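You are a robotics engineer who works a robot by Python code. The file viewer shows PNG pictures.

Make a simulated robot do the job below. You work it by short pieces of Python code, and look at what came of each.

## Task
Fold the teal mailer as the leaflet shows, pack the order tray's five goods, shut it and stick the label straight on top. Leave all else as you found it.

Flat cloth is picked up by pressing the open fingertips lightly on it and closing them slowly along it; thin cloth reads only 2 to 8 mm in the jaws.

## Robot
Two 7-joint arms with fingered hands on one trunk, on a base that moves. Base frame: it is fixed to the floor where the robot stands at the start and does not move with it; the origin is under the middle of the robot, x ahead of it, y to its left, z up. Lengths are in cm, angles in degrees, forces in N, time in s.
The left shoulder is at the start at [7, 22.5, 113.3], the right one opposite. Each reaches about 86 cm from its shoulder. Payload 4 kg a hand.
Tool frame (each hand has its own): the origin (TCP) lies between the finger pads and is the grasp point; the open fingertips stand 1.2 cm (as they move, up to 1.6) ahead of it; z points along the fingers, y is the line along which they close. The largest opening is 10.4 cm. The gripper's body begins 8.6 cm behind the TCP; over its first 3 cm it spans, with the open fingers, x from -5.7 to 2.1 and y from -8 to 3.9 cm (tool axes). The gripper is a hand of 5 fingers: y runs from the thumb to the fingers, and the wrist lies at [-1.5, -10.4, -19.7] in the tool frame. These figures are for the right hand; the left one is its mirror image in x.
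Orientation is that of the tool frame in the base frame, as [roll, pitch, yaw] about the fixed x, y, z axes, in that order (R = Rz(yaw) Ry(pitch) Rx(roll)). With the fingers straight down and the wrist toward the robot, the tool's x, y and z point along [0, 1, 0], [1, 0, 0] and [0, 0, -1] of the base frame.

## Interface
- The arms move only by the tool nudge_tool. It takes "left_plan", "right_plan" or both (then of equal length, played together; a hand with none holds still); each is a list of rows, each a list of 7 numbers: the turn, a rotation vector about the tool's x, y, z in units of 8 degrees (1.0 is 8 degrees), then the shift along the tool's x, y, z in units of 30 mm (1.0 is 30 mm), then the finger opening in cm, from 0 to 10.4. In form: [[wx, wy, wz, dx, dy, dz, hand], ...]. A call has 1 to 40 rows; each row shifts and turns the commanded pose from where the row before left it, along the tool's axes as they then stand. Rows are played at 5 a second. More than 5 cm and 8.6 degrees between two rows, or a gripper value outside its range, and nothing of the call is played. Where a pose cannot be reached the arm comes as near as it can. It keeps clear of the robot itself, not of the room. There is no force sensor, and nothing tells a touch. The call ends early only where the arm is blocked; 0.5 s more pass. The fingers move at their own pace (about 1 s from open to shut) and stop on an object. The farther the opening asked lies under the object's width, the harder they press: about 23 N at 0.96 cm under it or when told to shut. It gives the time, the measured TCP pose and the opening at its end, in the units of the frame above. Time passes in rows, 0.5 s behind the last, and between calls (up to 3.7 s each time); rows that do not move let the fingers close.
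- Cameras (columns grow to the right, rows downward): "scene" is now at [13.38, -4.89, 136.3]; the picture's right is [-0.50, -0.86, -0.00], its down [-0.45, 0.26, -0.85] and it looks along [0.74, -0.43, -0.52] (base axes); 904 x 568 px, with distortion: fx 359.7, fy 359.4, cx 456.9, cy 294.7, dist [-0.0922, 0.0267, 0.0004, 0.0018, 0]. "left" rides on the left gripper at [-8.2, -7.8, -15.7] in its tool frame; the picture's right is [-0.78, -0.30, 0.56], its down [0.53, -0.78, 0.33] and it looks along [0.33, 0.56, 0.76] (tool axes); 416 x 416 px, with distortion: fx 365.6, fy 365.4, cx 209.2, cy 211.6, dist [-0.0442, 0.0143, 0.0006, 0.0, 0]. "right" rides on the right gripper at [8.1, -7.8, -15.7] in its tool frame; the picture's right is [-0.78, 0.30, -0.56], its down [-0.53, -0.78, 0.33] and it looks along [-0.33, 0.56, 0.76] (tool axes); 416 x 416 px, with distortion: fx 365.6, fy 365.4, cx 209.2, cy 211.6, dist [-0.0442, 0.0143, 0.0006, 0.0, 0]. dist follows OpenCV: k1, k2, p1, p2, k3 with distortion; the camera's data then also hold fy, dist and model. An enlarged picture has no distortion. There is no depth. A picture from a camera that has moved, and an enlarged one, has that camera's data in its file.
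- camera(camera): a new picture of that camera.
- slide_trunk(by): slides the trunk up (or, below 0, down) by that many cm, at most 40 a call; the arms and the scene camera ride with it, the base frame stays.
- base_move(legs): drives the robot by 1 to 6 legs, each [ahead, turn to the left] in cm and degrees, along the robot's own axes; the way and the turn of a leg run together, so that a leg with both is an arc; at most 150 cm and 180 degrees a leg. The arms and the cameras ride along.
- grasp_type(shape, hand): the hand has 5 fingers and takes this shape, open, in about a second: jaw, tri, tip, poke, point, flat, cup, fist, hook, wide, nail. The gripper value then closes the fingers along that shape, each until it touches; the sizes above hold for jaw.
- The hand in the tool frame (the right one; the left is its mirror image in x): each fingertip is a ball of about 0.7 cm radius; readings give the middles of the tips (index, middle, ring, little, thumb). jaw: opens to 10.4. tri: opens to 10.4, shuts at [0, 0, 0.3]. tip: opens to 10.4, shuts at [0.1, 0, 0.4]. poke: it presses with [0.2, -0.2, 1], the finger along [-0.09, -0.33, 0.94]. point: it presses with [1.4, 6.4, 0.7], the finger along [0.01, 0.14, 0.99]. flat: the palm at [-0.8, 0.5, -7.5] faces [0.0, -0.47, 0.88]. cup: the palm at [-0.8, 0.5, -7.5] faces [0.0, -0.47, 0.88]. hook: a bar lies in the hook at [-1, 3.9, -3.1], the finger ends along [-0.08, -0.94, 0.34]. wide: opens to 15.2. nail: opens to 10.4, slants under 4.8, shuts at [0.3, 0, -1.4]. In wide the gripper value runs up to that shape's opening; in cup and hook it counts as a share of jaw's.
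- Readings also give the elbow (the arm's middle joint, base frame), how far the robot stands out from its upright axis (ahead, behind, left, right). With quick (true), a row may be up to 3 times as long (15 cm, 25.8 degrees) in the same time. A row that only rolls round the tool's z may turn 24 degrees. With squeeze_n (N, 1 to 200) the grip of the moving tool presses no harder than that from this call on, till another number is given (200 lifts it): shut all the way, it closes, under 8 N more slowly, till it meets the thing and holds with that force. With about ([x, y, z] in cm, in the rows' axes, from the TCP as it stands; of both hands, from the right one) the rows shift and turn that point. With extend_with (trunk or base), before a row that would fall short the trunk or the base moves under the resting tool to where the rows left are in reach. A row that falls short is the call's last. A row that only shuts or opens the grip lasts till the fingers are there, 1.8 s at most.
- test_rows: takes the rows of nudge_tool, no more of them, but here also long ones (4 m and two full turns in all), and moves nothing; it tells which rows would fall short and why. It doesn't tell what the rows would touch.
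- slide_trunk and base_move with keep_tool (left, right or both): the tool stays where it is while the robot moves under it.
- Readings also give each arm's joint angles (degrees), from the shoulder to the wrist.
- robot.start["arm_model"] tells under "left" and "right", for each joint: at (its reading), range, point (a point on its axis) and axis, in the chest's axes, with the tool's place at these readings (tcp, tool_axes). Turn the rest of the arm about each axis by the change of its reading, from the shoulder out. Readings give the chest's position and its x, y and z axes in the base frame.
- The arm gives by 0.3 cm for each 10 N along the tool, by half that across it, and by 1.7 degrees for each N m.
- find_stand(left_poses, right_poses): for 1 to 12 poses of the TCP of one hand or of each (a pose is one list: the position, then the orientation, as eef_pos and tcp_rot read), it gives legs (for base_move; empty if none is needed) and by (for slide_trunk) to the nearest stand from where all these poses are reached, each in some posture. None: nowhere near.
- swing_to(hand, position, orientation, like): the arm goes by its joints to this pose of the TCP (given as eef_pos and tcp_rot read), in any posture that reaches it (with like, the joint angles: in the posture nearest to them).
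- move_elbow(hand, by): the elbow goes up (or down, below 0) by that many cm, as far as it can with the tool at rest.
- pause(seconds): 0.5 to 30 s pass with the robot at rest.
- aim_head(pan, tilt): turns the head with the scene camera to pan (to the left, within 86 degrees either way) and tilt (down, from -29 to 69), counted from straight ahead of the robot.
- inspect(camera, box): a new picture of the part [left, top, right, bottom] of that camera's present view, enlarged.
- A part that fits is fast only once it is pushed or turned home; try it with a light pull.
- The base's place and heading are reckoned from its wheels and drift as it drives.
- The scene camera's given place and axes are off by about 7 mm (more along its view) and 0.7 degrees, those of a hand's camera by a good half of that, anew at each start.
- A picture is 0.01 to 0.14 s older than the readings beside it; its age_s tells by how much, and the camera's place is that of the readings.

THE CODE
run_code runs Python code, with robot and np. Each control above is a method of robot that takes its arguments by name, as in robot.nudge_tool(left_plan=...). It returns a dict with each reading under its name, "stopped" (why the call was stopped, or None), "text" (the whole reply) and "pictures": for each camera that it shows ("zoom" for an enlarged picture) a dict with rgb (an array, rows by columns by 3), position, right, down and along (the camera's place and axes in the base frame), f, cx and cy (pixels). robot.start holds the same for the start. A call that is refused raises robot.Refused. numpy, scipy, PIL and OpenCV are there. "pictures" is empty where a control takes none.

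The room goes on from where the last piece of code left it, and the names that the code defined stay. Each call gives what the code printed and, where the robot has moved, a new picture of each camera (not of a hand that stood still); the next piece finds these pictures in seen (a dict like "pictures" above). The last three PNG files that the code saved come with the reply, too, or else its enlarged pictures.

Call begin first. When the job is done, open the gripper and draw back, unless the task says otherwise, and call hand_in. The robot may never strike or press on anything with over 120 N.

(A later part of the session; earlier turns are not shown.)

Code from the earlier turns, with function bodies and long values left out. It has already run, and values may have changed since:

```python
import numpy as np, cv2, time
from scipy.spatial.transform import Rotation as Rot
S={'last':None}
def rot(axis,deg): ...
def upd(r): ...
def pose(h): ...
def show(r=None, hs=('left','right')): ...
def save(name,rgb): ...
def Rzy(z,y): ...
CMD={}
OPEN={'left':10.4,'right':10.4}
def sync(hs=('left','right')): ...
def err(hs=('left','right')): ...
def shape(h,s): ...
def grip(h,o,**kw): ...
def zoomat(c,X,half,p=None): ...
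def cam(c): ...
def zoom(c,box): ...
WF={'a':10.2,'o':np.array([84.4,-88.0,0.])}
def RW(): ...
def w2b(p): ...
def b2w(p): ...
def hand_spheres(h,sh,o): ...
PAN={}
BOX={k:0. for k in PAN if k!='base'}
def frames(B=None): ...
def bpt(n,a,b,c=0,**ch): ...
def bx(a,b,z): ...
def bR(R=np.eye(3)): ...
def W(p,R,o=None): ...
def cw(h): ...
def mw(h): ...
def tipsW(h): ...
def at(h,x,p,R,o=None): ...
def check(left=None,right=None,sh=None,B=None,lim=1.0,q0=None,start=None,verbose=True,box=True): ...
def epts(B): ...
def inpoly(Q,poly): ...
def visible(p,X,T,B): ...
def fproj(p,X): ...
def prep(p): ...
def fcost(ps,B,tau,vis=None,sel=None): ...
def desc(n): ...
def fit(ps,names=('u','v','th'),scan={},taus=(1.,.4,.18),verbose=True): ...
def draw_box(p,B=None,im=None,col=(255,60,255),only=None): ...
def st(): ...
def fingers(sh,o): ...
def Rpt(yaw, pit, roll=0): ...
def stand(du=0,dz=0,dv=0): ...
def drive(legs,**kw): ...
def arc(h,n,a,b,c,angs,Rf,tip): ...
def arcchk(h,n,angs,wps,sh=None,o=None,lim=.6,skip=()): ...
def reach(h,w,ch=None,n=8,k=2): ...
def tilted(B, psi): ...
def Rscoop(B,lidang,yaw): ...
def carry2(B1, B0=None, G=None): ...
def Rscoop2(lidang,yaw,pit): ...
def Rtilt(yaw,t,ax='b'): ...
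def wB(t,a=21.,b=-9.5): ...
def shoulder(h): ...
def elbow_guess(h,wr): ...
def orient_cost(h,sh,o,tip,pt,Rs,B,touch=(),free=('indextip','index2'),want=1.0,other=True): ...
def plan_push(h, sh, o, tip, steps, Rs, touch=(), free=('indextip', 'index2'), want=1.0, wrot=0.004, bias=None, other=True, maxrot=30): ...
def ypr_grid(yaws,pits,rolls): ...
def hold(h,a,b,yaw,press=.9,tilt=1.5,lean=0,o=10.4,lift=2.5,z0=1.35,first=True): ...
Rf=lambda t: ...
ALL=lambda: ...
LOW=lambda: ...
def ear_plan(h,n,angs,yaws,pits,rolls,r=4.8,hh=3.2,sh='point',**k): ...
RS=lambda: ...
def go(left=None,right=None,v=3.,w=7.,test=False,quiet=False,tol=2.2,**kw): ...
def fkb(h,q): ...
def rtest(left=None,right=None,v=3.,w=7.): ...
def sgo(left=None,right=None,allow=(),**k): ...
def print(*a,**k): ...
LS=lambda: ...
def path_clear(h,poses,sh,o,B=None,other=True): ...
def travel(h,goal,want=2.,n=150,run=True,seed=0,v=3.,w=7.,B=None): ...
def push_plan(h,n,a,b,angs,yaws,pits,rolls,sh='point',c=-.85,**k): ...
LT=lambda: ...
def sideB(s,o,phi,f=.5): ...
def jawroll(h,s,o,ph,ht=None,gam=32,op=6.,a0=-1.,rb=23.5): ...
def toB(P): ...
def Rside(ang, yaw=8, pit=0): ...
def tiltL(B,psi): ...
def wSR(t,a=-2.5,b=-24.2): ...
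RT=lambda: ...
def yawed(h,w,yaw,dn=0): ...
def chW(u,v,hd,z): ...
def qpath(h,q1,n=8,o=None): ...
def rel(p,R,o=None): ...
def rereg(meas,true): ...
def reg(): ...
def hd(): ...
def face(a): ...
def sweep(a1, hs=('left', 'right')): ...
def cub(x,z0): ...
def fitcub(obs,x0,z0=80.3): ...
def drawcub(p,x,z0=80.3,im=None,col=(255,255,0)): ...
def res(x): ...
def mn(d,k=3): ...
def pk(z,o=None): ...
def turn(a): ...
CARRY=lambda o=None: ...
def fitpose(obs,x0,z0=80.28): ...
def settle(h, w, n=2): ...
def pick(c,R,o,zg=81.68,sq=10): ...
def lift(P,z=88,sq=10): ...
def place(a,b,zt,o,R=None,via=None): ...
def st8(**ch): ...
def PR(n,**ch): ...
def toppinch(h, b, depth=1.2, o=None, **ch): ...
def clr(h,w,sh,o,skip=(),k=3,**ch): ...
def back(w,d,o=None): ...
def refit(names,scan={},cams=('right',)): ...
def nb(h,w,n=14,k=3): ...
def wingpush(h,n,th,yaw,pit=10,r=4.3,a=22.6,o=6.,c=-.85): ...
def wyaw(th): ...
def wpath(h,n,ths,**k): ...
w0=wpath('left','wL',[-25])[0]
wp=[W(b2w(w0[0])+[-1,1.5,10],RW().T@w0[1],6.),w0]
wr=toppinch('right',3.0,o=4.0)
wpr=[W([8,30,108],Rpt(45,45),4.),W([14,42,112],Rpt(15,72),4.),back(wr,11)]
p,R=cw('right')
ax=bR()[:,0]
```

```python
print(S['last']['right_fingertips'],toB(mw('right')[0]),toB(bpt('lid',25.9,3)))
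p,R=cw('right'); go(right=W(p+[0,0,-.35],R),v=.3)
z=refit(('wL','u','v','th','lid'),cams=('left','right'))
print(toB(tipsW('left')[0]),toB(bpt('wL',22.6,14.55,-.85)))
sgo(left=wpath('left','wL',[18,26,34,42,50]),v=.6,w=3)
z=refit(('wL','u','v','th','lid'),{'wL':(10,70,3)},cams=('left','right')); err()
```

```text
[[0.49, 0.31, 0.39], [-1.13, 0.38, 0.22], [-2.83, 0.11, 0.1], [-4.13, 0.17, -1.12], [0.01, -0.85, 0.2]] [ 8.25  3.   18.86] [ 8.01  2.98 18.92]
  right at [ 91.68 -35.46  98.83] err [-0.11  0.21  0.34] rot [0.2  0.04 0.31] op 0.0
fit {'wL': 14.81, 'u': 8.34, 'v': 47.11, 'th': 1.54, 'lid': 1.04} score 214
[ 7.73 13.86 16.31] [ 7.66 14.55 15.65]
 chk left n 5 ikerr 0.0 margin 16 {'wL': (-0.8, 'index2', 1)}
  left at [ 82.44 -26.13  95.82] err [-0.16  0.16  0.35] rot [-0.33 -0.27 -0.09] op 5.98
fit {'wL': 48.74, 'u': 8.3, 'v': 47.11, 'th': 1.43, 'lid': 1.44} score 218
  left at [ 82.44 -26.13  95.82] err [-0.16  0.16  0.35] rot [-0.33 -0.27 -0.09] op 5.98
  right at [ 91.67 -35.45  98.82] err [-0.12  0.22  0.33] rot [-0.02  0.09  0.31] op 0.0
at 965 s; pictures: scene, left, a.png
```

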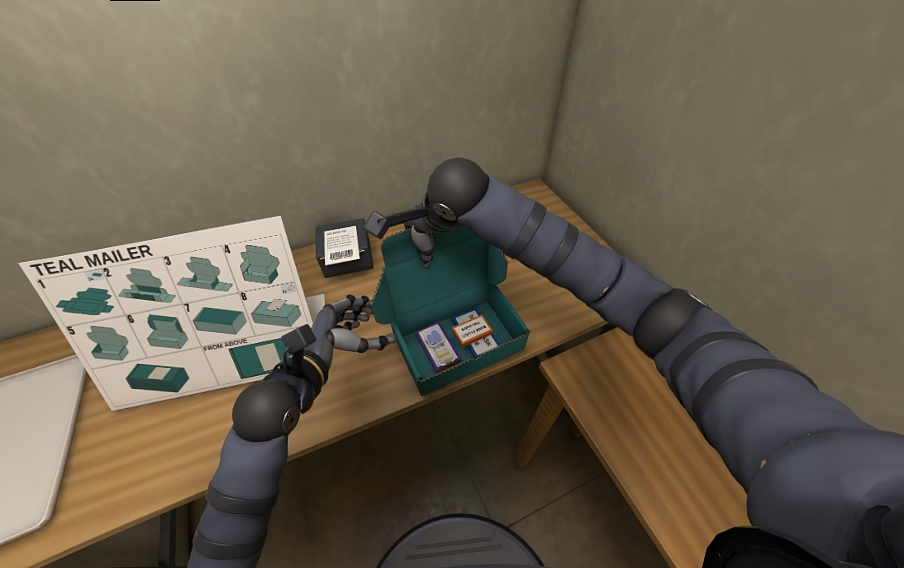

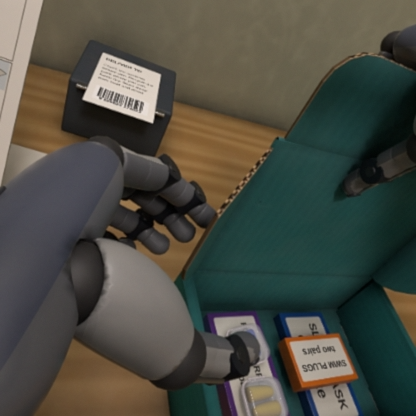

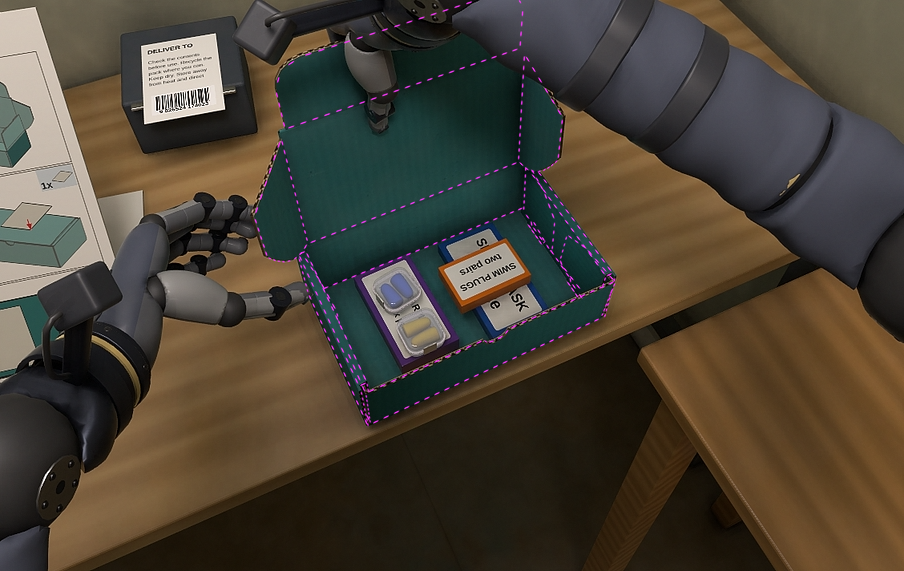

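```python
sgo(left=wpath('left','wL',[58,68,78,88,98,108,115]),v=.7,w=3)
z=refit(('wL','u','v','th','lid'),{'wL':(90,140,3)},cams=('left','right')); err(); show(); save('b.png',cam('right')['rgb'])
```

```text
chk left n 7 ikerr 0.0 margin 5 {'wL': (-0.8, 'index1', 1)}
  left at [ 82.18 -32.14  95.86] err [-0.23 -0.07  0.33] rot [ 0.02 -0.36  0.27] op 5.97
fit {'wL': 114.54, 'u': 8.38, 'v': 47.12, 'th': 1.35, 'lid': 0.73} score 202
  left at [ 82.18 -32.14  95.86] err [-0.23 -0.07  0.33] rot [ 0.02 -0.36  0.27] op 5.97
  right at [ 91.77 -35.53  98.89] err [-0.02  0.14  0.4 ] rot [0.29 0.07 0.31] op 0.0
t 968.2 stopped: None base [34.16, -28.0, -7.9] chest [34.28, -28.14, 125.1]
  left [82.18, -32.14, 95.86] [179.4, 60.2, 127.4] open 5.97 jaw q [-8.5, 2.5, -33.3, 125.1, -34.5, -57.0, 101.4] elb [41.12, -6.15, 92.01]
  right [91.77, -35.53, 98.89] [-178.5, -0.3, 104.9] open 0.0 jaw q [56.0, 15.5, -55.9, 94.5, 34.8, -84.0, 36.3] elb [64.38, -62.39, 108.07]
at 968 s; pictures: scene, left, a.png, b.png
```

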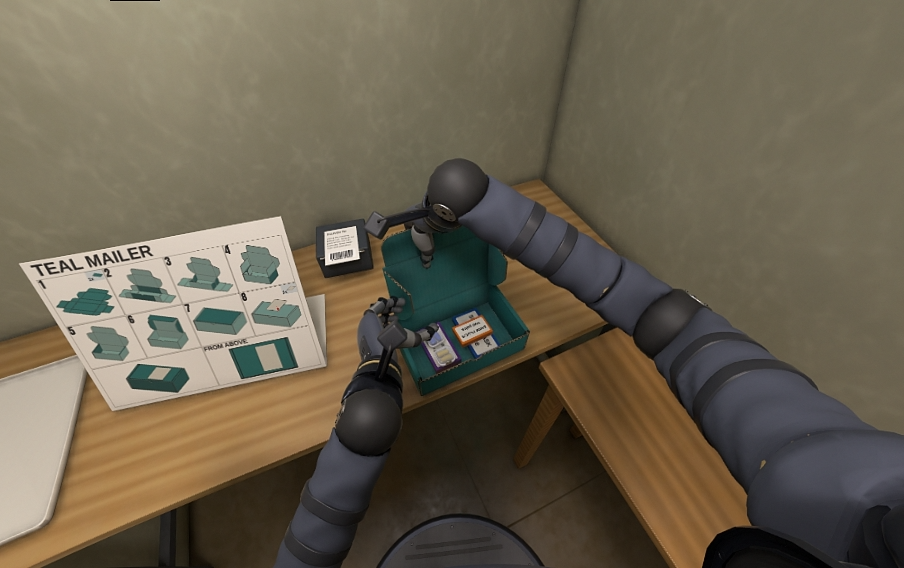

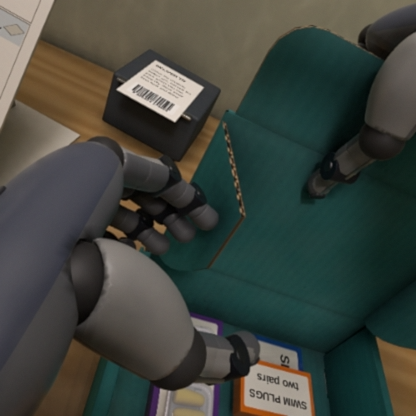

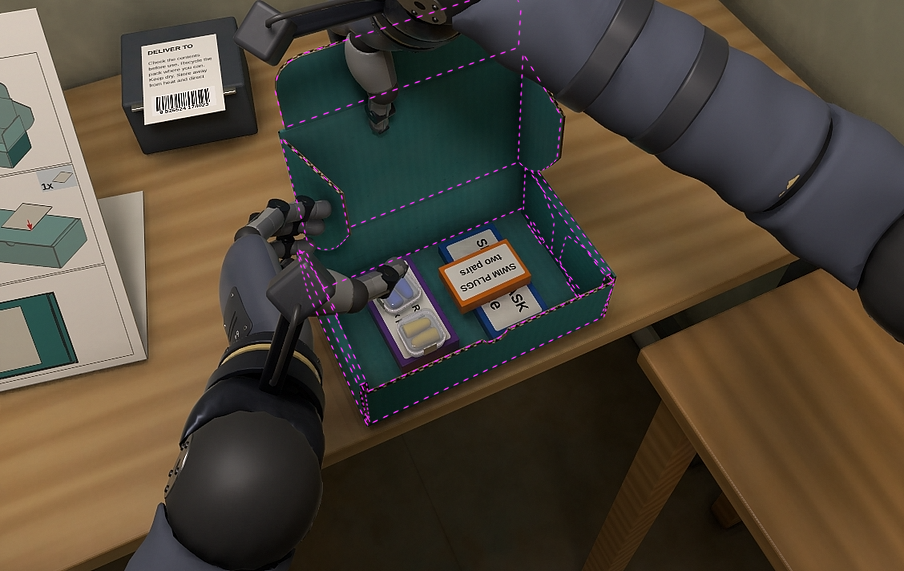

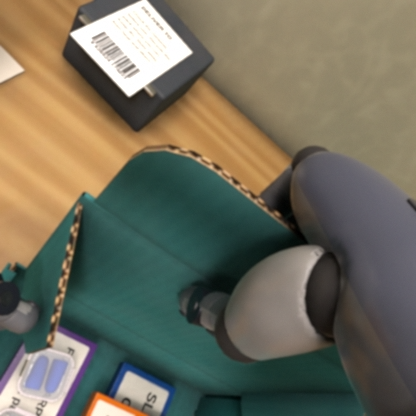

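```python
sgo(left=wpath('left','wL',[122,129.5]),v=.6,w=3)
z=refit(('wL','u','v','th','lid'),{'wL':(110,145,3)},cams=('left','right'))
wp=wpath('left','wL',[118,105,92,80,72])
go(left=wp,v=1,w=4,quiet=True)
z=refit(('wL','u','v','th','lid'),{'wL':(70,110,2)},cams=('left','right')); show()
```

```text
chk left n 2 ikerr 0.0 margin 21 {'wL': (-0.6, 'indextip', 1)}
  left at [ 83.16 -33.04  95.81] err [-0.13  0.05  0.26] rot [ 0.02 -0.18 -0.06] op 5.99
fit {'wL': 134.12, 'u': 8.32, 'v': 47.09, 'th': 1.43, 'lid': 0.44} score 185
fit {'wL': 87.88, 'u': 8.28, 'v': 47.04, 'th': 1.36, 'lid': 0.56} score 213
t 972.3 stopped: None base [34.16, -28.0, -7.9] chest [34.3, -28.17, 125.11]
  left [81.93, -28.14, 95.81] [179.4, 60.2, 114.6] open 6.0 jaw q [-2.3, 26.8, -33.8, 129.7, -13.0, -52.5, 106.6] elb [46.31, 7.14, 95.29]
  right [91.79, -35.71, 98.92] [-178.5, -0.3, 104.8] open 0.0 jaw q [55.9, 15.6, -55.9, 94.5, 34.8, -84.0, 36.3] elb [64.22, -62.2, 107.94]
at 972 s; pictures: scene, left, a.png
```

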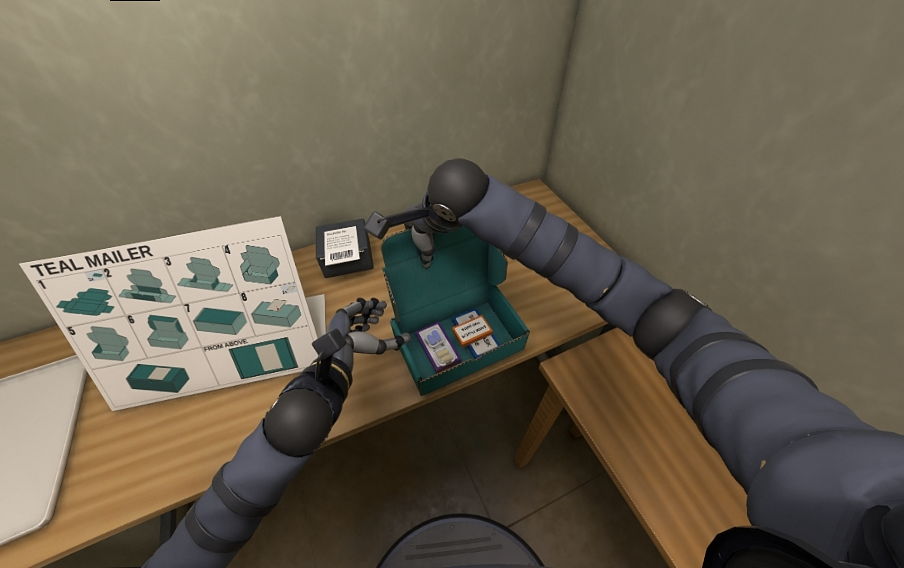

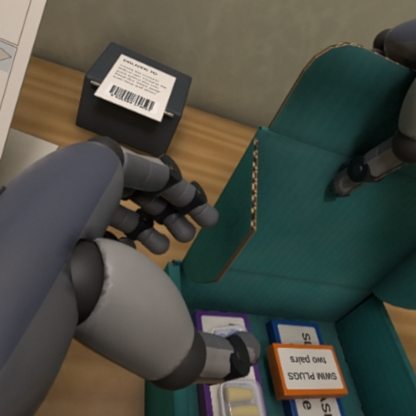

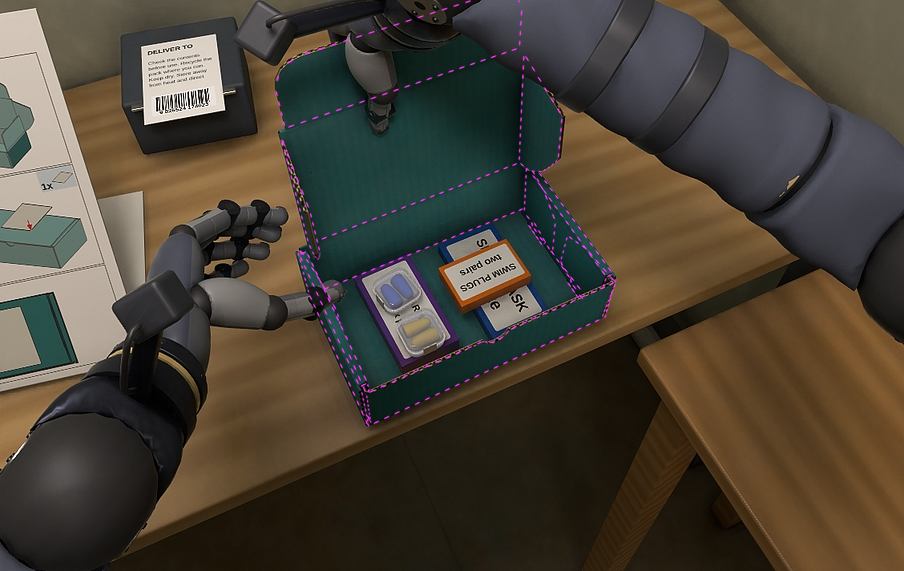

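```python
w=CMD['left']+(None,); p,R=cw('left')
sgo(left=[W(p+[-3,3,2],R),W([6,68,103],Rpt(-50,45))],v=2.5)
p,R=cw('right'); go(right=W(p+[0,0,.5],R),v=.3,quiet=True); grip('right',4.)
p,R=cw('right'); sgo(right=[W(p+[0,0,10.5],R)],v=2.5)
sgo(right=[W([11,30,110],Rpt(45,60)),W([9,22,100],Rpt(80,45))])
shape('right','wide'); print(S['last']['right_fingertips'],S['last']['right_opening'],OPEN)
try: print(len(hand_spheres('right','wide',15.2)[0]), hand_spheres('right','wide',15.2)[0][[9,19,29,39,49]])
except Exception as e: print('ERR',e)
z=refit(('wL','wR','u','v','th','lid','B','F','tuck'),cams=()); show()
```

```text
chk left n 13 ikerr 0.7 margin 2 {}
  left at [ 77.98 -20.09 103.21] err [ 0.11 -0.02  0.21] rot [ 0.   -0.    0.03] op 6.0
right open 4.0 tips [[0.66, 2.71, 0.46], [-1.1, 2.71, 0.38], [-2.78, 2.66, -0.02], [-4.2, 2.95, -1.18], [0.07, -2.81, 0.31]]
 chk right n 6 ikerr 0.0 margin 20 {}
  right at [ 91.82 -35.46 109.31] err [ 0.03  0.21 -0.18] rot [-0.05  0.19  0.01] op 4.02
 chk right n 18 ikerr 1.6 margin 3 {'rightwall': (-2.9, 'wrist', 17)}
Traceback (most recent call last):
  File "code177", line 5, in <module>
    sgo(right=[W([11,30,110],Rpt(45,60)),W([9,22,100],Rpt(80,45))])
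    ~~~^^^^^^^^^^^^^^^^^^^^^^^^^^^^^^^^^^^^^^^^^^^^^^^^^^^^^^^^^^^^
  File "code74", line 13, in sgo
    if n not in allow and n in m and m[n][0]<(0.8 if n!='table' else -0.6): raise Stop('room: %s %s %s'%(h,n,m[n]))
                                                                            ^^^^^^^^^^^^^^^^^^^^^^^^^^^^^^^^^^^^^^^
Stop: room: right rightwall (-2.9, 'wrist', 17)
at 980 s; pictures: scene, right, left
```

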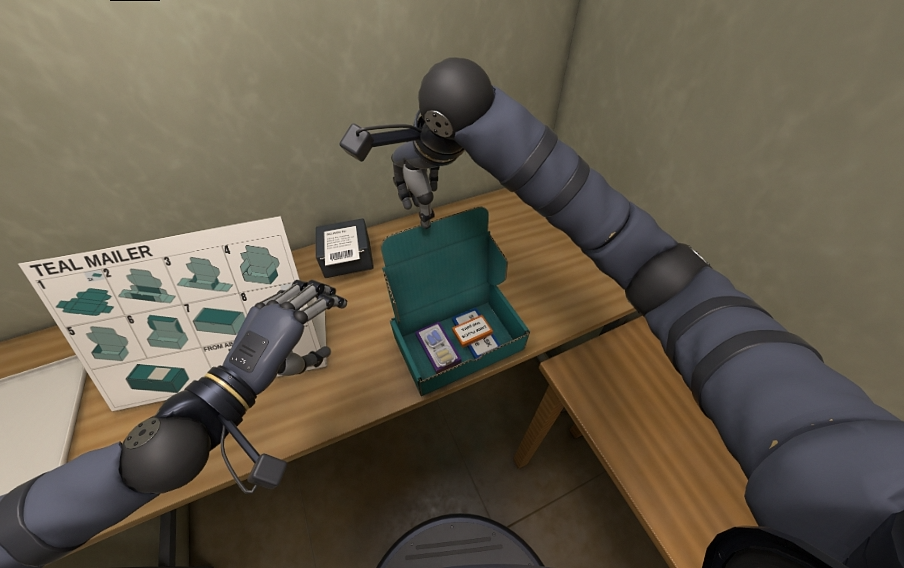

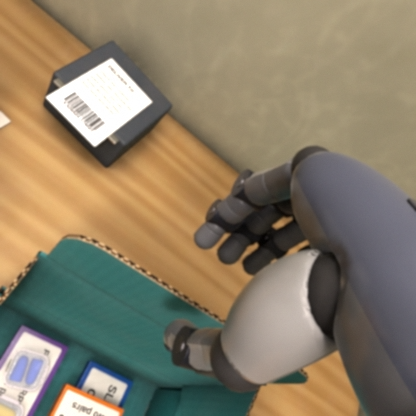

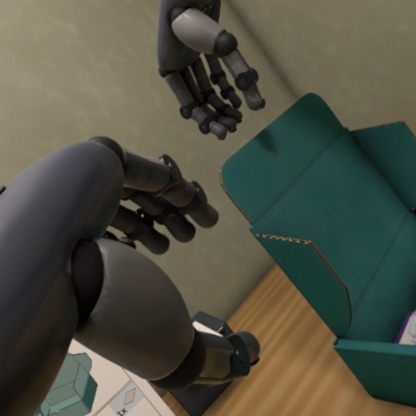

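```python
def Rside(pit,yaw=0,s=1):
    pr=np.radians(pit); return bR(rot([0,0,1],yaw)@Rzy([0,s*np.cos(pr),-np.sin(pr)],[1,0,0]))
g=W(bx(0,-21,14),Rside(45))
sgo(right=[W([12,33,110],Rside(70)),W(bx(0,-20,24),Rside(52)),g]); print(clr('right',g,'jaw',10.4))
shape('right','wide'); print(S['last']['right_fingertips'],S['last']['right_opening'],OPEN)
try: print(len(hand_spheres('right','wide',15.2)[0]), hand_spheres('right','wide',15.2)[0][[9,19,29,39,49]])
except Exception as e: print('ERR',e)
z=refit(('wL','wR','u','v','th','lid','B','F','tuck'),cams=('left','right')); show()
```

```text
chk right n 20 ikerr 0.0 margin 20 {}
  right at [ 88.49 -60.76  94.2 ] err [-0.17 -0.05  0.2 ] rot [-0.18 -0.11  0.3 ] op 4.02
[(7.1, 'rightwall', 'wrist'), (9.3, 'wR', 'indextip'), (9.5, 'lid', 'indextip')]
right wide open 14.84 tips [[0.55, 8.23, -1.41], [-1.11, 8.24, -1.28], [-2.88, 7.84, -1.4], [-4.58, 7.38, -3.33], [-0.01, -8.16, -1.29]]
[[0.55, 8.23, -1.41], [-1.11, 8.24, -1.28], [-2.88, 7.84, -1.4], [-4.58, 7.38, -3.33], [-0.01, -8.16, -1.29]] 14.84 {'left': 6.0, 'right': 15.2}
66 [[ 0.65  8.25 -1.45]
 [-1.1   8.4  -1.3 ]
 [-2.7   8.35 -1.7 ]
 [-4.6   7.8  -3.8 ]
 [ 0.   -8.45 -1.5 ]]
fit {'wL': 86.43, 'wR': 88.12, 'u': 8.35, 'v': 47.07, 'th': 1.36, 'lid': 1.31, 'B': 85.45, 'F': 87.48, 'tuck': 1.94} score 276
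t 984.0 stopped: None base [34.16, -28.0, -7.9] chest [34.26, -28.16, 125.22]
  left [78.05, -20.07, 103.12] [135.0, 0.1, 51.1] open 6.0 jaw q [-1.7, 66.9, -34.2, 143.8, -26.4, -30.5, 76.7] elb [49.47, 22.67, 111.09]
  right [88.51, -60.77, 94.21] [179.9, -44.7, 102.8] open 14.84 wide q [31.4, 36.1, -13.1, 73.4, 87.6, -74.5, -6.7] elb [51.09, -72.18, 103.5]
at 984 s; pictures: scene, right, a.png
```

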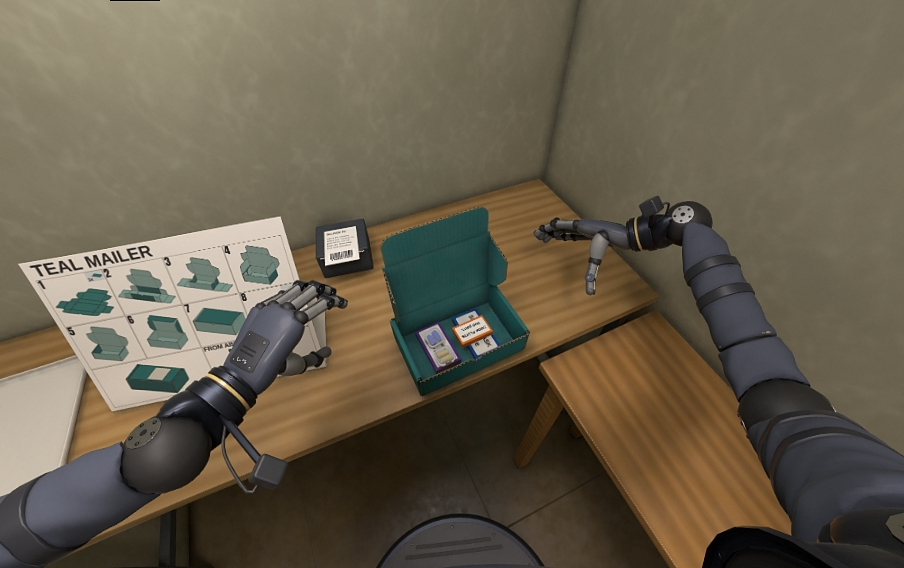

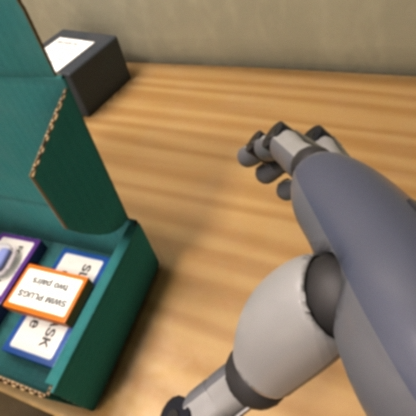

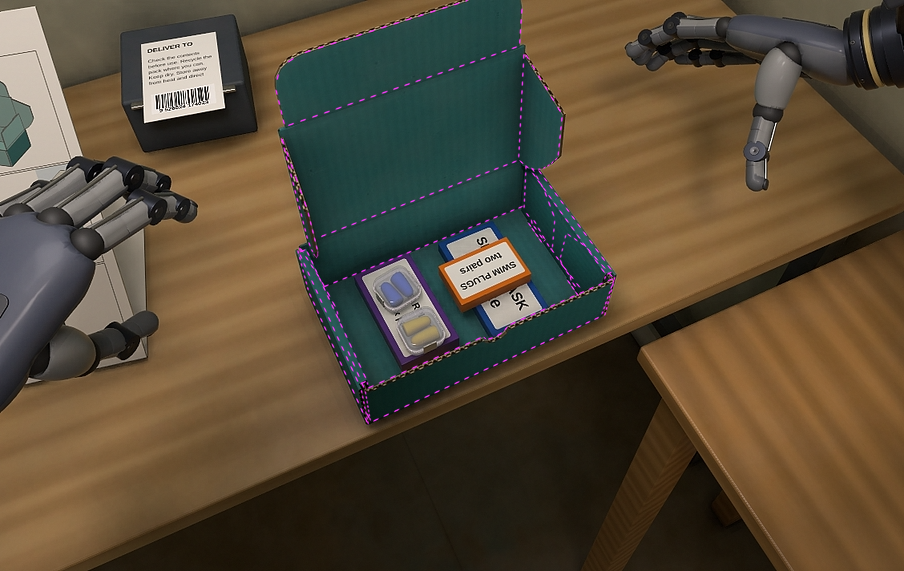

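```python
shape('right','jaw'); print(S['last']['right_fingertips'],OPEN)
Fr=frames(BOX)
for n in ('oR','sR','iR'):
    Rn,tn=Fr[n]; print(n,np.round([toB(Rn@q+tn) for q in PAN[n]['poly']],2).tolist())
def spine(h,tau,dz,b=-11.2,a0=-0.4,o=10.4,tips=None):
    s=1 if h=='right' else -1
    T=np.array(tips if tips is not None else S['last'][h+'_fingertips']); ti,tt=T[0],T[4]
    R0=Rzy([0,s*np.sin(np.radians(tau)),-np.cos(np.radians(tau))],[1,0,0]); d=R0@(ti-tt)
    ax_=np.cross(d,[1,0,0]); Q=Rot.from_rotvec(ax_/np.linalg.norm(ax_)*np.arccos(d[0]/np.linalg.norm(d))).as_matrix()
    R=bR(Q@R0); mid=(ti+tt)/2
    return W(bx(a0,b,6.85+.94+dz)-R@mid,R,o)
for tau in (25,35,45):
    w=spine('right',tau,0); print(tau,clr('right',w,'jaw',10.4,k=4),[clr('right',w,'jaw',10.4,k=2,lid=l,tuck=100,skip=('sR','oR','iR','eFR','eBR','F','B')) for l in (20,50,75,93)],nb('right',w,k=2))
```

```text
right jaw open 10.03 tips [[0.55, 5.91, 0.23], [-1.11, 6.13, 0.24], [-2.81, 6.46, -0.17], [-4.33, 5.81, -1.93], [0.2, -5.97, 0.17]]
[[0.55, 5.91, 0.23], [-1.11, 6.13, 0.24], [-2.81, 6.46, -0.17], [-4.33, 5.81, -1.93], [0.2, -5.97, 0.17]] {'left': 6.0, 'right': 10.03}
oR [[-7.06, -11.24, 6.96], [7.06, -11.24, 6.96], [7.06, -11.34, 0.1], [-7.06, -11.34, 0.1]]
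sR [[-6.67, -10.59, 6.96], [6.67, -10.59, 6.96], [6.67, -11.24, 6.96], [-6.67, -11.24, 6.96]]
iR [[-6.35, -10.69, 0.39], [-4.88, -10.69, 0.39], [-4.73, -10.7, 0.06], [-2.44, -10.7, 0.06], [-2.29, -10.69, 0.39], [2.29, -10.69, 0.39], [2.44, -10.7, 0.06], [4.73, -10.7, 0.06], [4.88, -10.69, 0.39], [6.35, -10.69, 0.39], [6.67, -10.59, 6.96], [-6.67, -10.59, 6.96]]
25 [(-0.1, 'oR', 'thumbtip'), (-0.1, 'sR', 'thumbtip'), (0.0, 'wR', 'indextip'), (0.2, 'eFR', 'thumbtip')] [[(0.0, 'wR', 'indextip'), (1.1, 'lid', 'indextip')], [(0.1, 'wR', 'indextip'), (0.3, 'lid', 'indextip')], [(0.1, 'lid', 'indextip'), (0.1, 'wR', 'indextip')], [(0.4, 'lid', 'thumbtip'), (0.4, 'wR', 'indextip')]] [(95, [18, 10, 1, 95, 41, -82, -6]), (128, [99, 42, -142, 95, 34, -1, 99])]
35 [(-0.1, 'oR', 'thumbtip'), (-0.1, 'sR', 'thumbtip'), (0.0, 'wR', 'indextip'), (0.2, 'eFR', 'thumbtip')] [[(0.0, 'wR', 'indextip'), (1.0, 'lid', 'indextip')], [(0.1, 'wR', 'indextip'), (0.3, 'lid', 'indextip')], [(0.1, 'lid', 'indextip'), (0.1, 'wR', 'indextip')], [(0.4, 'lid', 'thumbtip'), (0.4, 'wR', 'indextip')]] [(95, [19, 7, 8, 89, 47, -85, -9]), (125, [94, 44, -138, 89, -157, -11, -68])]
45 [(-0.2, 'oR', 'thumbtip'), (-0.2, 'sR', 'thumbtip'), (0.0, 'wR', 'indextip'), (0.1, 'eFR', 'thumbtip')] [[(0.0, 'wR', 'indextip'), (1.0, 'lid', 'indextip')], [(0.1, 'wR', 'indextip'), (0.3, 'lid', 'indextip')], [(0.1, 'lid', 'indextip'), (0.1, 'wR', 'indextip')], [(0.4, 'lid', 'thumbtip'), (0.5, 'wR', 'indextip')]] [(95, [21, 4, 15, 83, 51, -89, -12]), (123, [88, 45, -134, 83, -156, -22, -66])]
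at 985 s; pictures: scene, right
```

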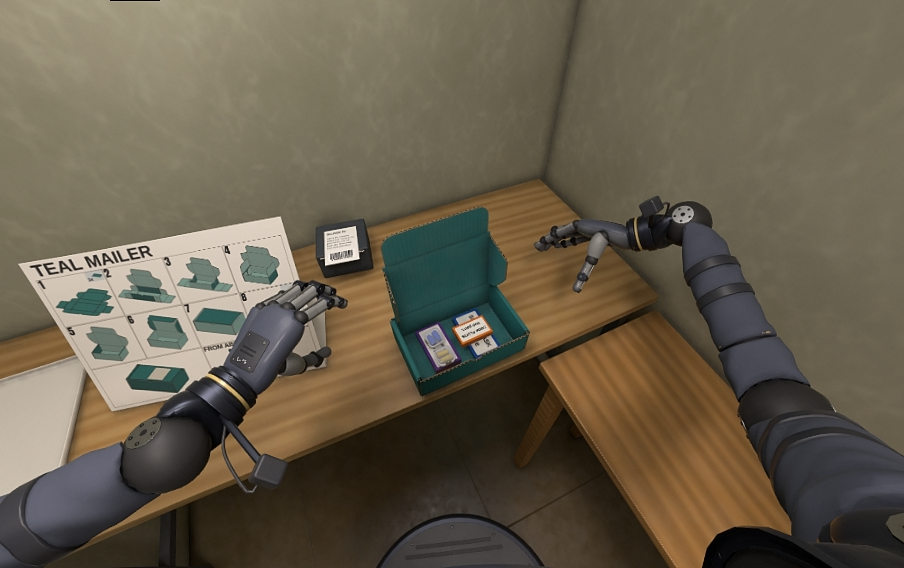

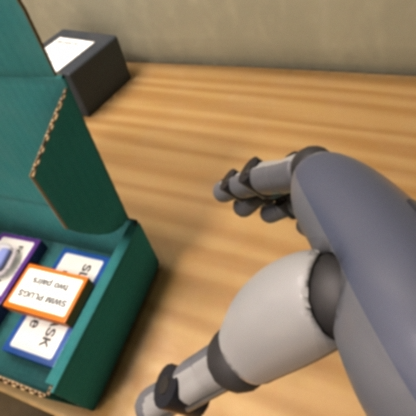

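```python
grip('right',9.0); upd(robot.pause(seconds=.6)); TIPS_R=np.array(S['last']['right_fingertips']); print(TIPS_R)
SP=lambda dz,b=-11.45: spine('right',30,dz,b=b,a0=-.6,o=9.,tips=TIPS_R)
sgo(right=[SP(4,-14),SP(1.5,-11.8)],v=2); ER=settle('right',SP(.9)); print(ER)
print([toB(t).round(2) for t in tipsW('right')])
z=refit(('u','v','th','lid','wR'),cams=('right','left')); save('b.png',np.array(draw_box(zoom('right',[60,130,330,400]))))
```

```text
right open 9.33 tips [[0.61, 5.17, 0.42], [-0.99, 5.2, 0.41], [-2.76, 5.19, 0.02], [-4.29, 5.18, -1.72], [-0.01, -5.09, 0.34]]
[[ 0.58  5.21  0.4 ]
 [-0.99  5.2   0.41]
 [-2.76  5.19  0.02]
 [-4.29  5.18 -1.72]
 [ 0.09 -5.27  0.33]]
 chk right n 6 ikerr 0.0 margin 43 {'wR': (0.7, 'indextip', 5)}
  right at [ 86.02 -52.2   89.37] err [-0.25  0.07 -0.07] rot [ 0.12  0.05 -0.12] op 9.08
[ 0.14 -0.16  0.02]
[array([  4.68, -11.62,   8.55]), array([  4.6 , -12.97,   7.76]), array([  4.5 , -14.69,   7.21]), array([  4.4 , -16.89,   7.95]), array([ -5.81, -11.59,   8.51])]
fit {'u': 8.36, 'v': 47.14, 'th': 1.52, 'lid': 1.89, 'wR': 86.19} score 271
at 990 s; pictures: scene, right, a.png, b.png
```

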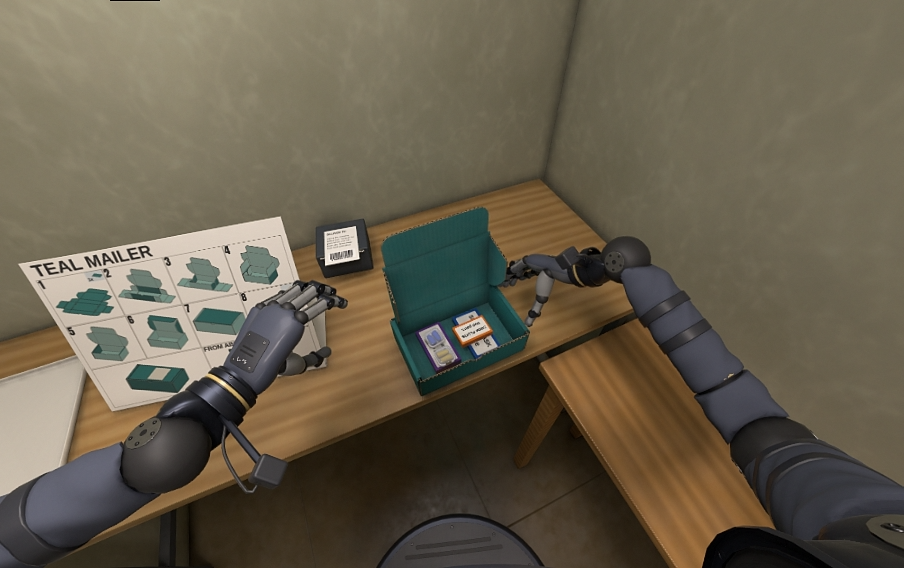

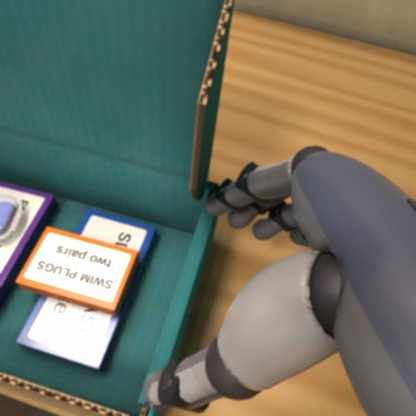

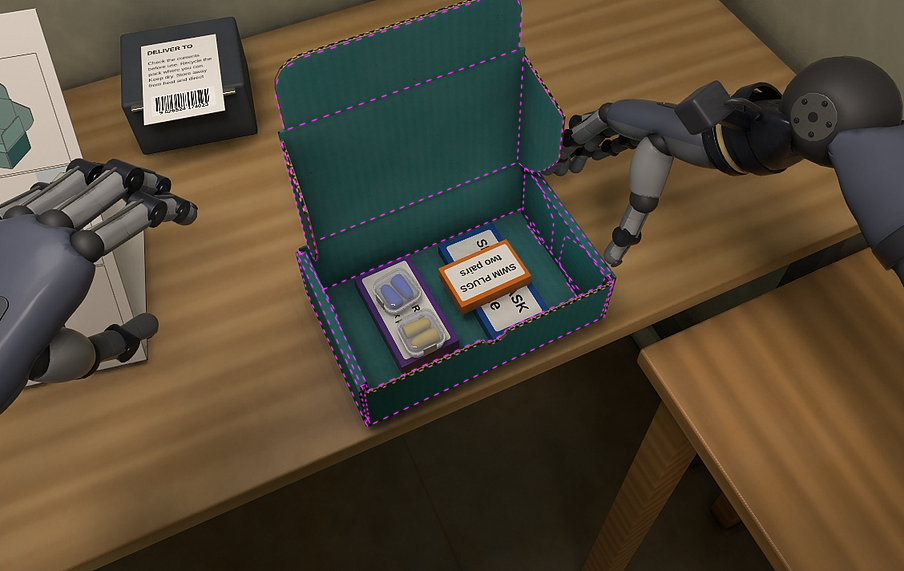

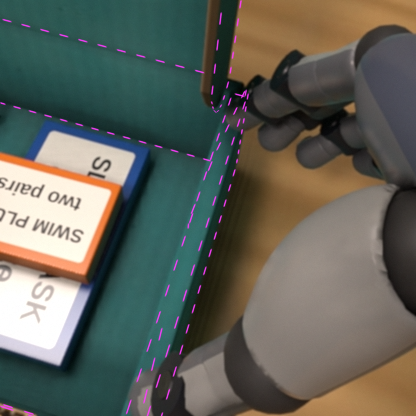

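```python
def spress(dz,b=-11.28):
    w=SP(dz,b); go(right=(w[0]+ER,w[1],None),v=.4,quiet=True); T=tipsW('right'); print(dz,toB(T[0]).round(2),toB(T[4]).round(2),(pose('right')[0]-w[0]).round(2))
for dz in (.5,.1,-.2,-.5,-.75): spress(dz)
z=refit(('u','v','th','lid','wR','oR'),cams=('right','left'))
```

```text
0.5 [  4.7  -11.32   8.2 ] [ -5.79 -11.26   8.16] [ 0.05 -0.   -0.11]
0.1 [  4.73 -11.53   7.88] [ -5.76 -11.46   7.84] [ 0.13 -0.19 -0.03]
-0.2 [  4.64 -11.34   7.8 ] [ -5.83 -11.34   7.79] [ 0.   -0.04  0.2 ]
-0.5 [  4.77 -11.53   7.6 ] [ -5.82 -11.39   7.76] [ 0.07 -0.25  0.29]
-0.75 [  4.58 -11.51   7.56] [ -5.79 -11.43   7.71] [ 0.02 -0.33  0.61]
fit {'u': 8.35, 'v': 47.08, 'th': 1.44, 'lid': 1.63, 'wR': 86.6, 'oR': 91.92} score 268
at 994 s; pictures: scene, right, a.png
```

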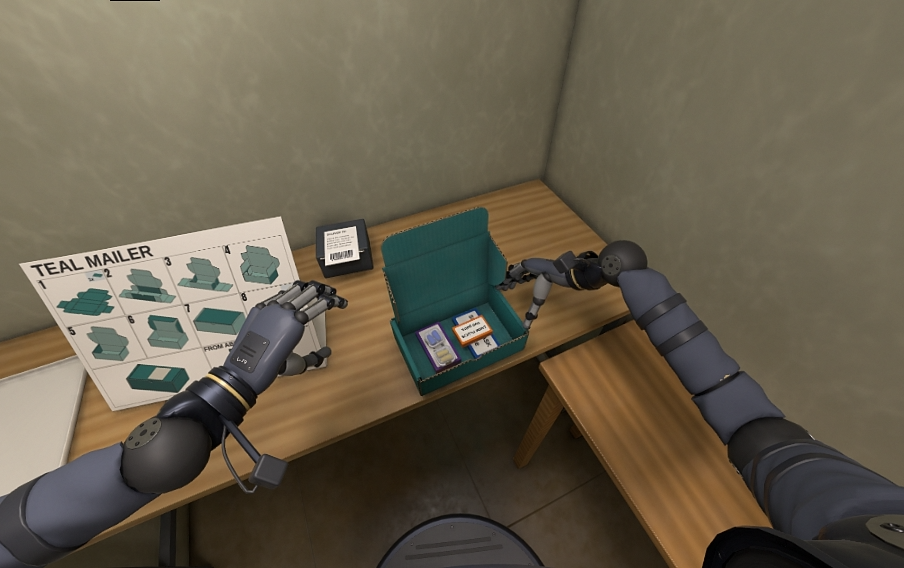

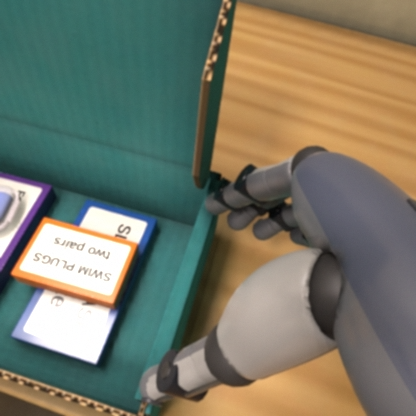

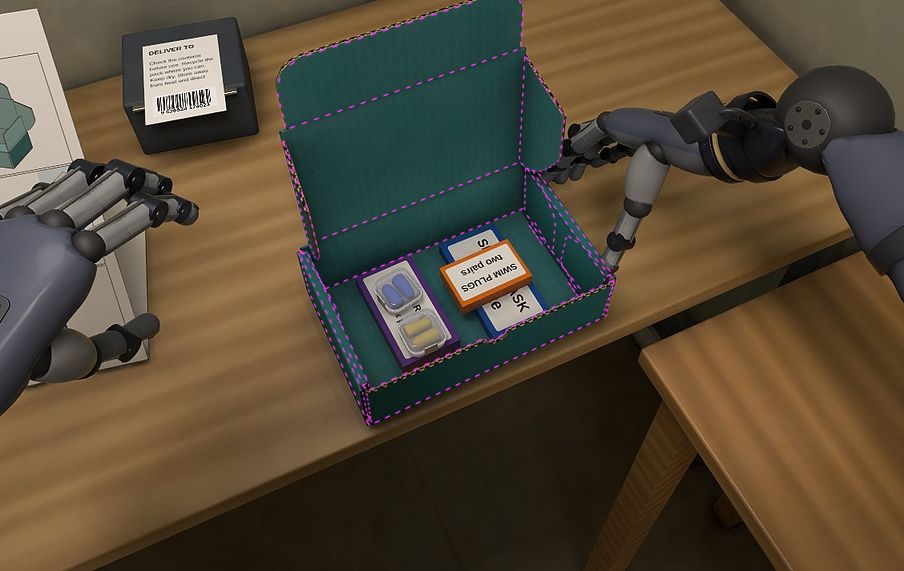

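```python
def tuckpose(th,psi,b=3.5,r=3.9,o=None,lid=None,pre=0.):
    lid=BOX['lid'] if lid is None else lid
    P=bpt('tuck',27.11+r,b,tuck=th,lid=lid); Rl=PR('tuck',tuck=psi,lid=lid)
    return at('left',(0,-.2,.35),P-[0,0,pre],Rzy(-Rl[:,0],-Rl[:,2]),o)
w0=tuckpose(2,2,o=4.)
wp=[W([10,62,110],Rpt(-30,58),4.),W([13,54,113],Rpt(-10,75),4.),back(w0,6),w0]
check(left=wp,lim=4); rtest(left=wp)
TP=[(5,18),(15,32),(30,45),(45,55),(60,65),(75,74),(88,80),(98,85)]
arc=[tuckpose(t,p) for t,p in TP]
print({k:v for k,v in check(left=wp+arc,lim=4,verbose=False,box=False)['left'].items() if v[0]<8}); rtest(left=wp+arc)
for (t,p),w in zip(TP,arc): print(t,clr('left',w,'jaw',0.2,tuck=t,skip=('tuck',),k=2),nb('left',w,n=8,k=2))
```

```text
chk left n 17 ikerr 2.5 margin 2 {'lid': (3.8, 'thumbtip', 16), 'tuck': (1.7, 'thumbtip', 15)}
REACH: left hand would fall short: row 1, 2, 3, 4, 5, 6, 7, 8 (row 1: joint 4 at its end (1 is at the shoulder); short by 2.5 cm and 6.0 degrees; another posture of the arm reaches the last pose; with extend_with the robot looks for a place from which the rows are in reach)
left fingertips at the last pose, as now bent (base frame): [[95.3, -34.8, 104.1], [95.0, -33.1, 104.1], [94.7, -31.5, 104.5], [94.5, -30.0, 105.7], [87.8, -35.8, 104.3]]
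{'other': (1.6, 'camera/camera', 24)}
REACH: left hand would fall short: row 1, 2, 3, 4, 5, 6, 7, 8 (row 1: joint 4 at its end (1 is at the shoulder); short by 2.5 cm and 6.0 degrees; another posture of the arm reaches the last pose; with extend_with the robot looks for a place from which the rows are in reach)
left fingertips at the last pose, as now bent (base frame): [[88.3, -36.3, 104.0], [88.0, -34.7, 104.1], [87.2, -33.1, 104.1], [85.8, -31.9, 104.4], [87.1, -36.0, 96.6]]
5 [(2.9, 'lid', 'thumbtip'), (5.8, 'wL', 'ringtip')] [(100, [31, -19, -31, 100, -40, -99, 36]), (143, [126, -8, -139, 100, 71, -63, 132])]
15 [(2.8, 'lid', 'thumbtip'), (5.9, 'wL', 'ringtip')] [(97, [21, -19, -36, 104, -54, -85, 39]), (133, [106, 1, -122, 104, 44, -95, 131])]
30 [(2.8, 'lid', 'thumbtip'), (5.8, 'wL', 'ringtip')] [(95, [12, -19, -39, 104, -69, -71, 46]), (102, [43, 5, -69, 104, -39, -105, 70])]
45 [(2.9, 'lid', 'thumbtip'), (5.7, 'wL', 'ringtip')] [(95, [5, -18, -40, 102, -84, -61, 57]), (133, [107, -18, -140, 102, 43, -109, 152])]
60 [(3.0, 'lid', 'thumbtip'), (5.4, 'wL', 'ringtip')] [(94, [0, -19, -38, 98, -103, -53, 73]), (102, [45, 7, -86, 98, -55, -108, 83])]
75 [(3.0, 'lid', 'middletip'), (4.8, 'wL', 'littletip')] [(93, [3, -13, -42, 92, -111, -60, 86]), (102, [45, 6, -91, 92, -63, -108, 88])]
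88 [(2.9, 'lid', 'middletip'), (4.1, 'wL', 'littletip')] [(93, [3, -12, -42, 87, -120, -62, 95]), (101, [44, 6, -94, 87, -68, -109, 92])]
98 [(2.8, 'lid', 'middletip'), (3.6, 'wL', 'littletip')] [(93, [4, -11, -42, 82, -126, -65, 102]), (94, [18, 0, -62, 82, -104, -82, 94])]
at 994 s; pictures: scene
```

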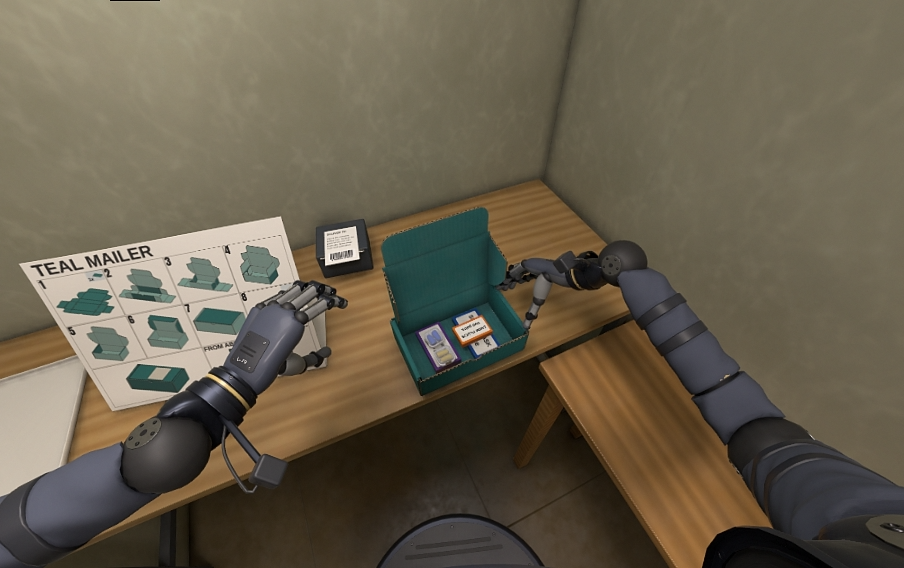

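```python
w0=tuckpose(2,2,b=4.5,o=4.)
wp=[W([13,66,109],Rpt(-40,60),4.),W([16,59,113],Rpt(-15,75),4.),back(w0,6)]
check(left=wp+[w0],lim=4)
arc=[tuckpose(t,p,b=4.5) for t,p in TP]
if rtest(left=wp+[w0]+arc):
    sgo(left=wp); sgo(left=back(w0,1.),v=2,quiet=True); EL=settle('left',w0); print(EL); show()
    print({k:v for k,v in check(left=arc,lim=4,verbose=False,box=False)['left'].items() if v[0]<8}); rtest(left=arc)
```

```text
chk left n 17 ikerr 1.0 margin 2 {'lid': (3.8, 'thumbtip', 16), 'tuck': (1.7, 'thumbtip', 15)}
REACH: left hand would fall short: row 1, 2, 3, 4, 5, 6, 7, 8, 9, 10, 11, 12, 13 (row 1: joint 4 at its end (1 is at the shoulder); short by 2.4 cm and 5.0 degrees; another posture of the arm reaches the last pose; with extend_with the robot looks for a place from which the rows are in reach)
left fingertips at the last pose, as now bent (base frame): [[88.2, -35.4, 104.0], [87.8, -33.7, 104.1], [87.1, -32.1, 104.2], [85.6, -30.9, 104.4], [86.9, -35.0,
at 994 s; pictures: scene
```

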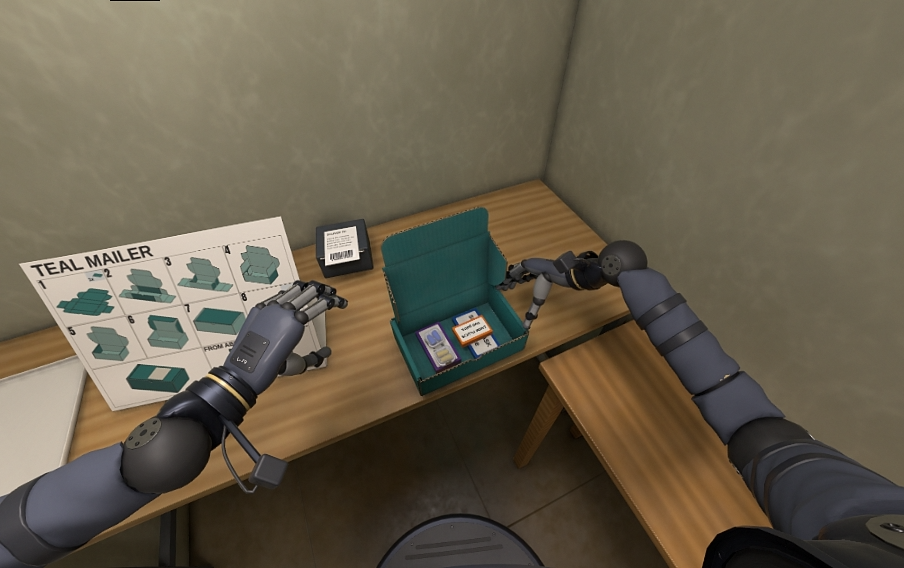

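```python
p,R=cw('left')
wp=[W([13,66,104],R,4.),W([20,63,111],Rpt(-35,62),4.),W([18,57,113],Rpt(-12,78),4.),back(w0,6)]
check(left=wp+[w0],lim=4)
if rtest(left=wp+[w0]):
    sgo(left=wp); sgo(left=back(w0,1.),v=2,quiet=True); EL=settle('left',w0); print(EL); show()
    print({k:v for k,v in check(left=arc,lim=4,verbose=False,box=False)['left'].items() if v[0]<8}); rtest(left=arc)
```

```text
chk left n 21 ikerr 0.0 margin 2 {'lid': (3.8, 'thumbtip', 20), 'tuck': (1.7, 'thumbtip', 19)}
 chk left n 18 ikerr 0.0 margin 2 {}
  left at [ 91.47 -34.1  110.48] err [-0.05 -0.16  0.13] rot [ 0.34 -0.14 -0.02] op 4.17
 chk left n 3 ikerr 0.0 margin 3 {}
[ 0.06  0.08 -0.16]
t 1000.7 stopped: None base [34.16, -28.0, -7.9] chest [34.18, -28.19, 125.14]
  left [91.5, -33.93, 104.32] [-179.3, -0.3, 102.5] open 4.17 jaw q [74.4, 14.0, -72.5, 94.5, 38.1, -105.5, 86.4] elb [76.3, -5.0, 116.96]
  right [86.23, -52.07, 87.73] [-178.6, -30.0, 99.4] open 8.78 jaw q [22.6, 34.0, -23.7, 92.6, 63.9, -61.7, 10.1] elb [47.78, -70.76, 100.28]
{'other': (2.4, 'camera/camera', 6)}
at 1001 s; pictures: scene, right, left
```

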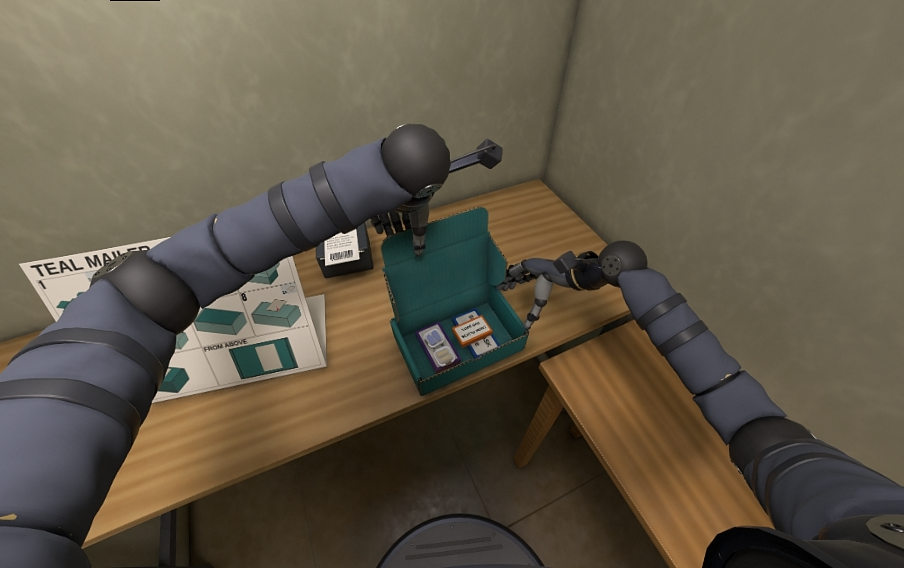

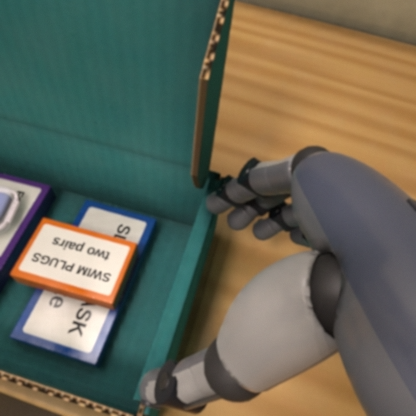

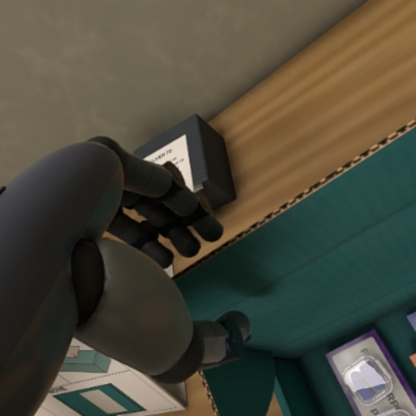

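```python
grip('left',0,squeeze_n=200)
LID0=BOX['lid']
def offs(ws,e): return [(w[0]+e,w[1],w[2]) for w in ws]
go(left=offs(arc[:3],EL),v=.5,w=3)
z=refit(('tuck','lid','u','v','th'),{'tuck':(0,50,3),'lid':(-6,14,1)},cams=('left','right')); err(); print(S['last']['left_fingertips'])
```

```text
left open 0.27 tips [[-0.75, 0.36, 0.23], [1.08, 0.31, 0.28], [2.85, 0.33, 0.08], [4.36, 0.3, -1.25], [0.03, -1.0, 0.18]]
  left at [ 89.34 -34.47 104.23] err [-0.13 -0.14  0.4 ] rot [ 0.45  0.29 -1.02] op 0.06
fit {'tuck': 22.67, 'lid': 4.13, 'u': 8.27, 'v': 47.22, 'th': 2.11} score 164
  left at [ 89.34 -34.47 104.23] err [-0.13 -0.14  0.4 ] rot [ 0.45  0.29 -1.02] op 0.06
  right at [ 86.19 -52.04  87.73] err [-0.14 -0.2   0.53] rot [-0.02  0.29 -0.04] op 8.78
[[-0.17, 0.3, 0.26], [1.08, 0.31, 0.28], [2.73, 0.28, 0.1], [4.4, 0.52, -1.07], [0.08, -0.94, 0.15]]
at 1007 s; pictures: scene, left, a.png
```

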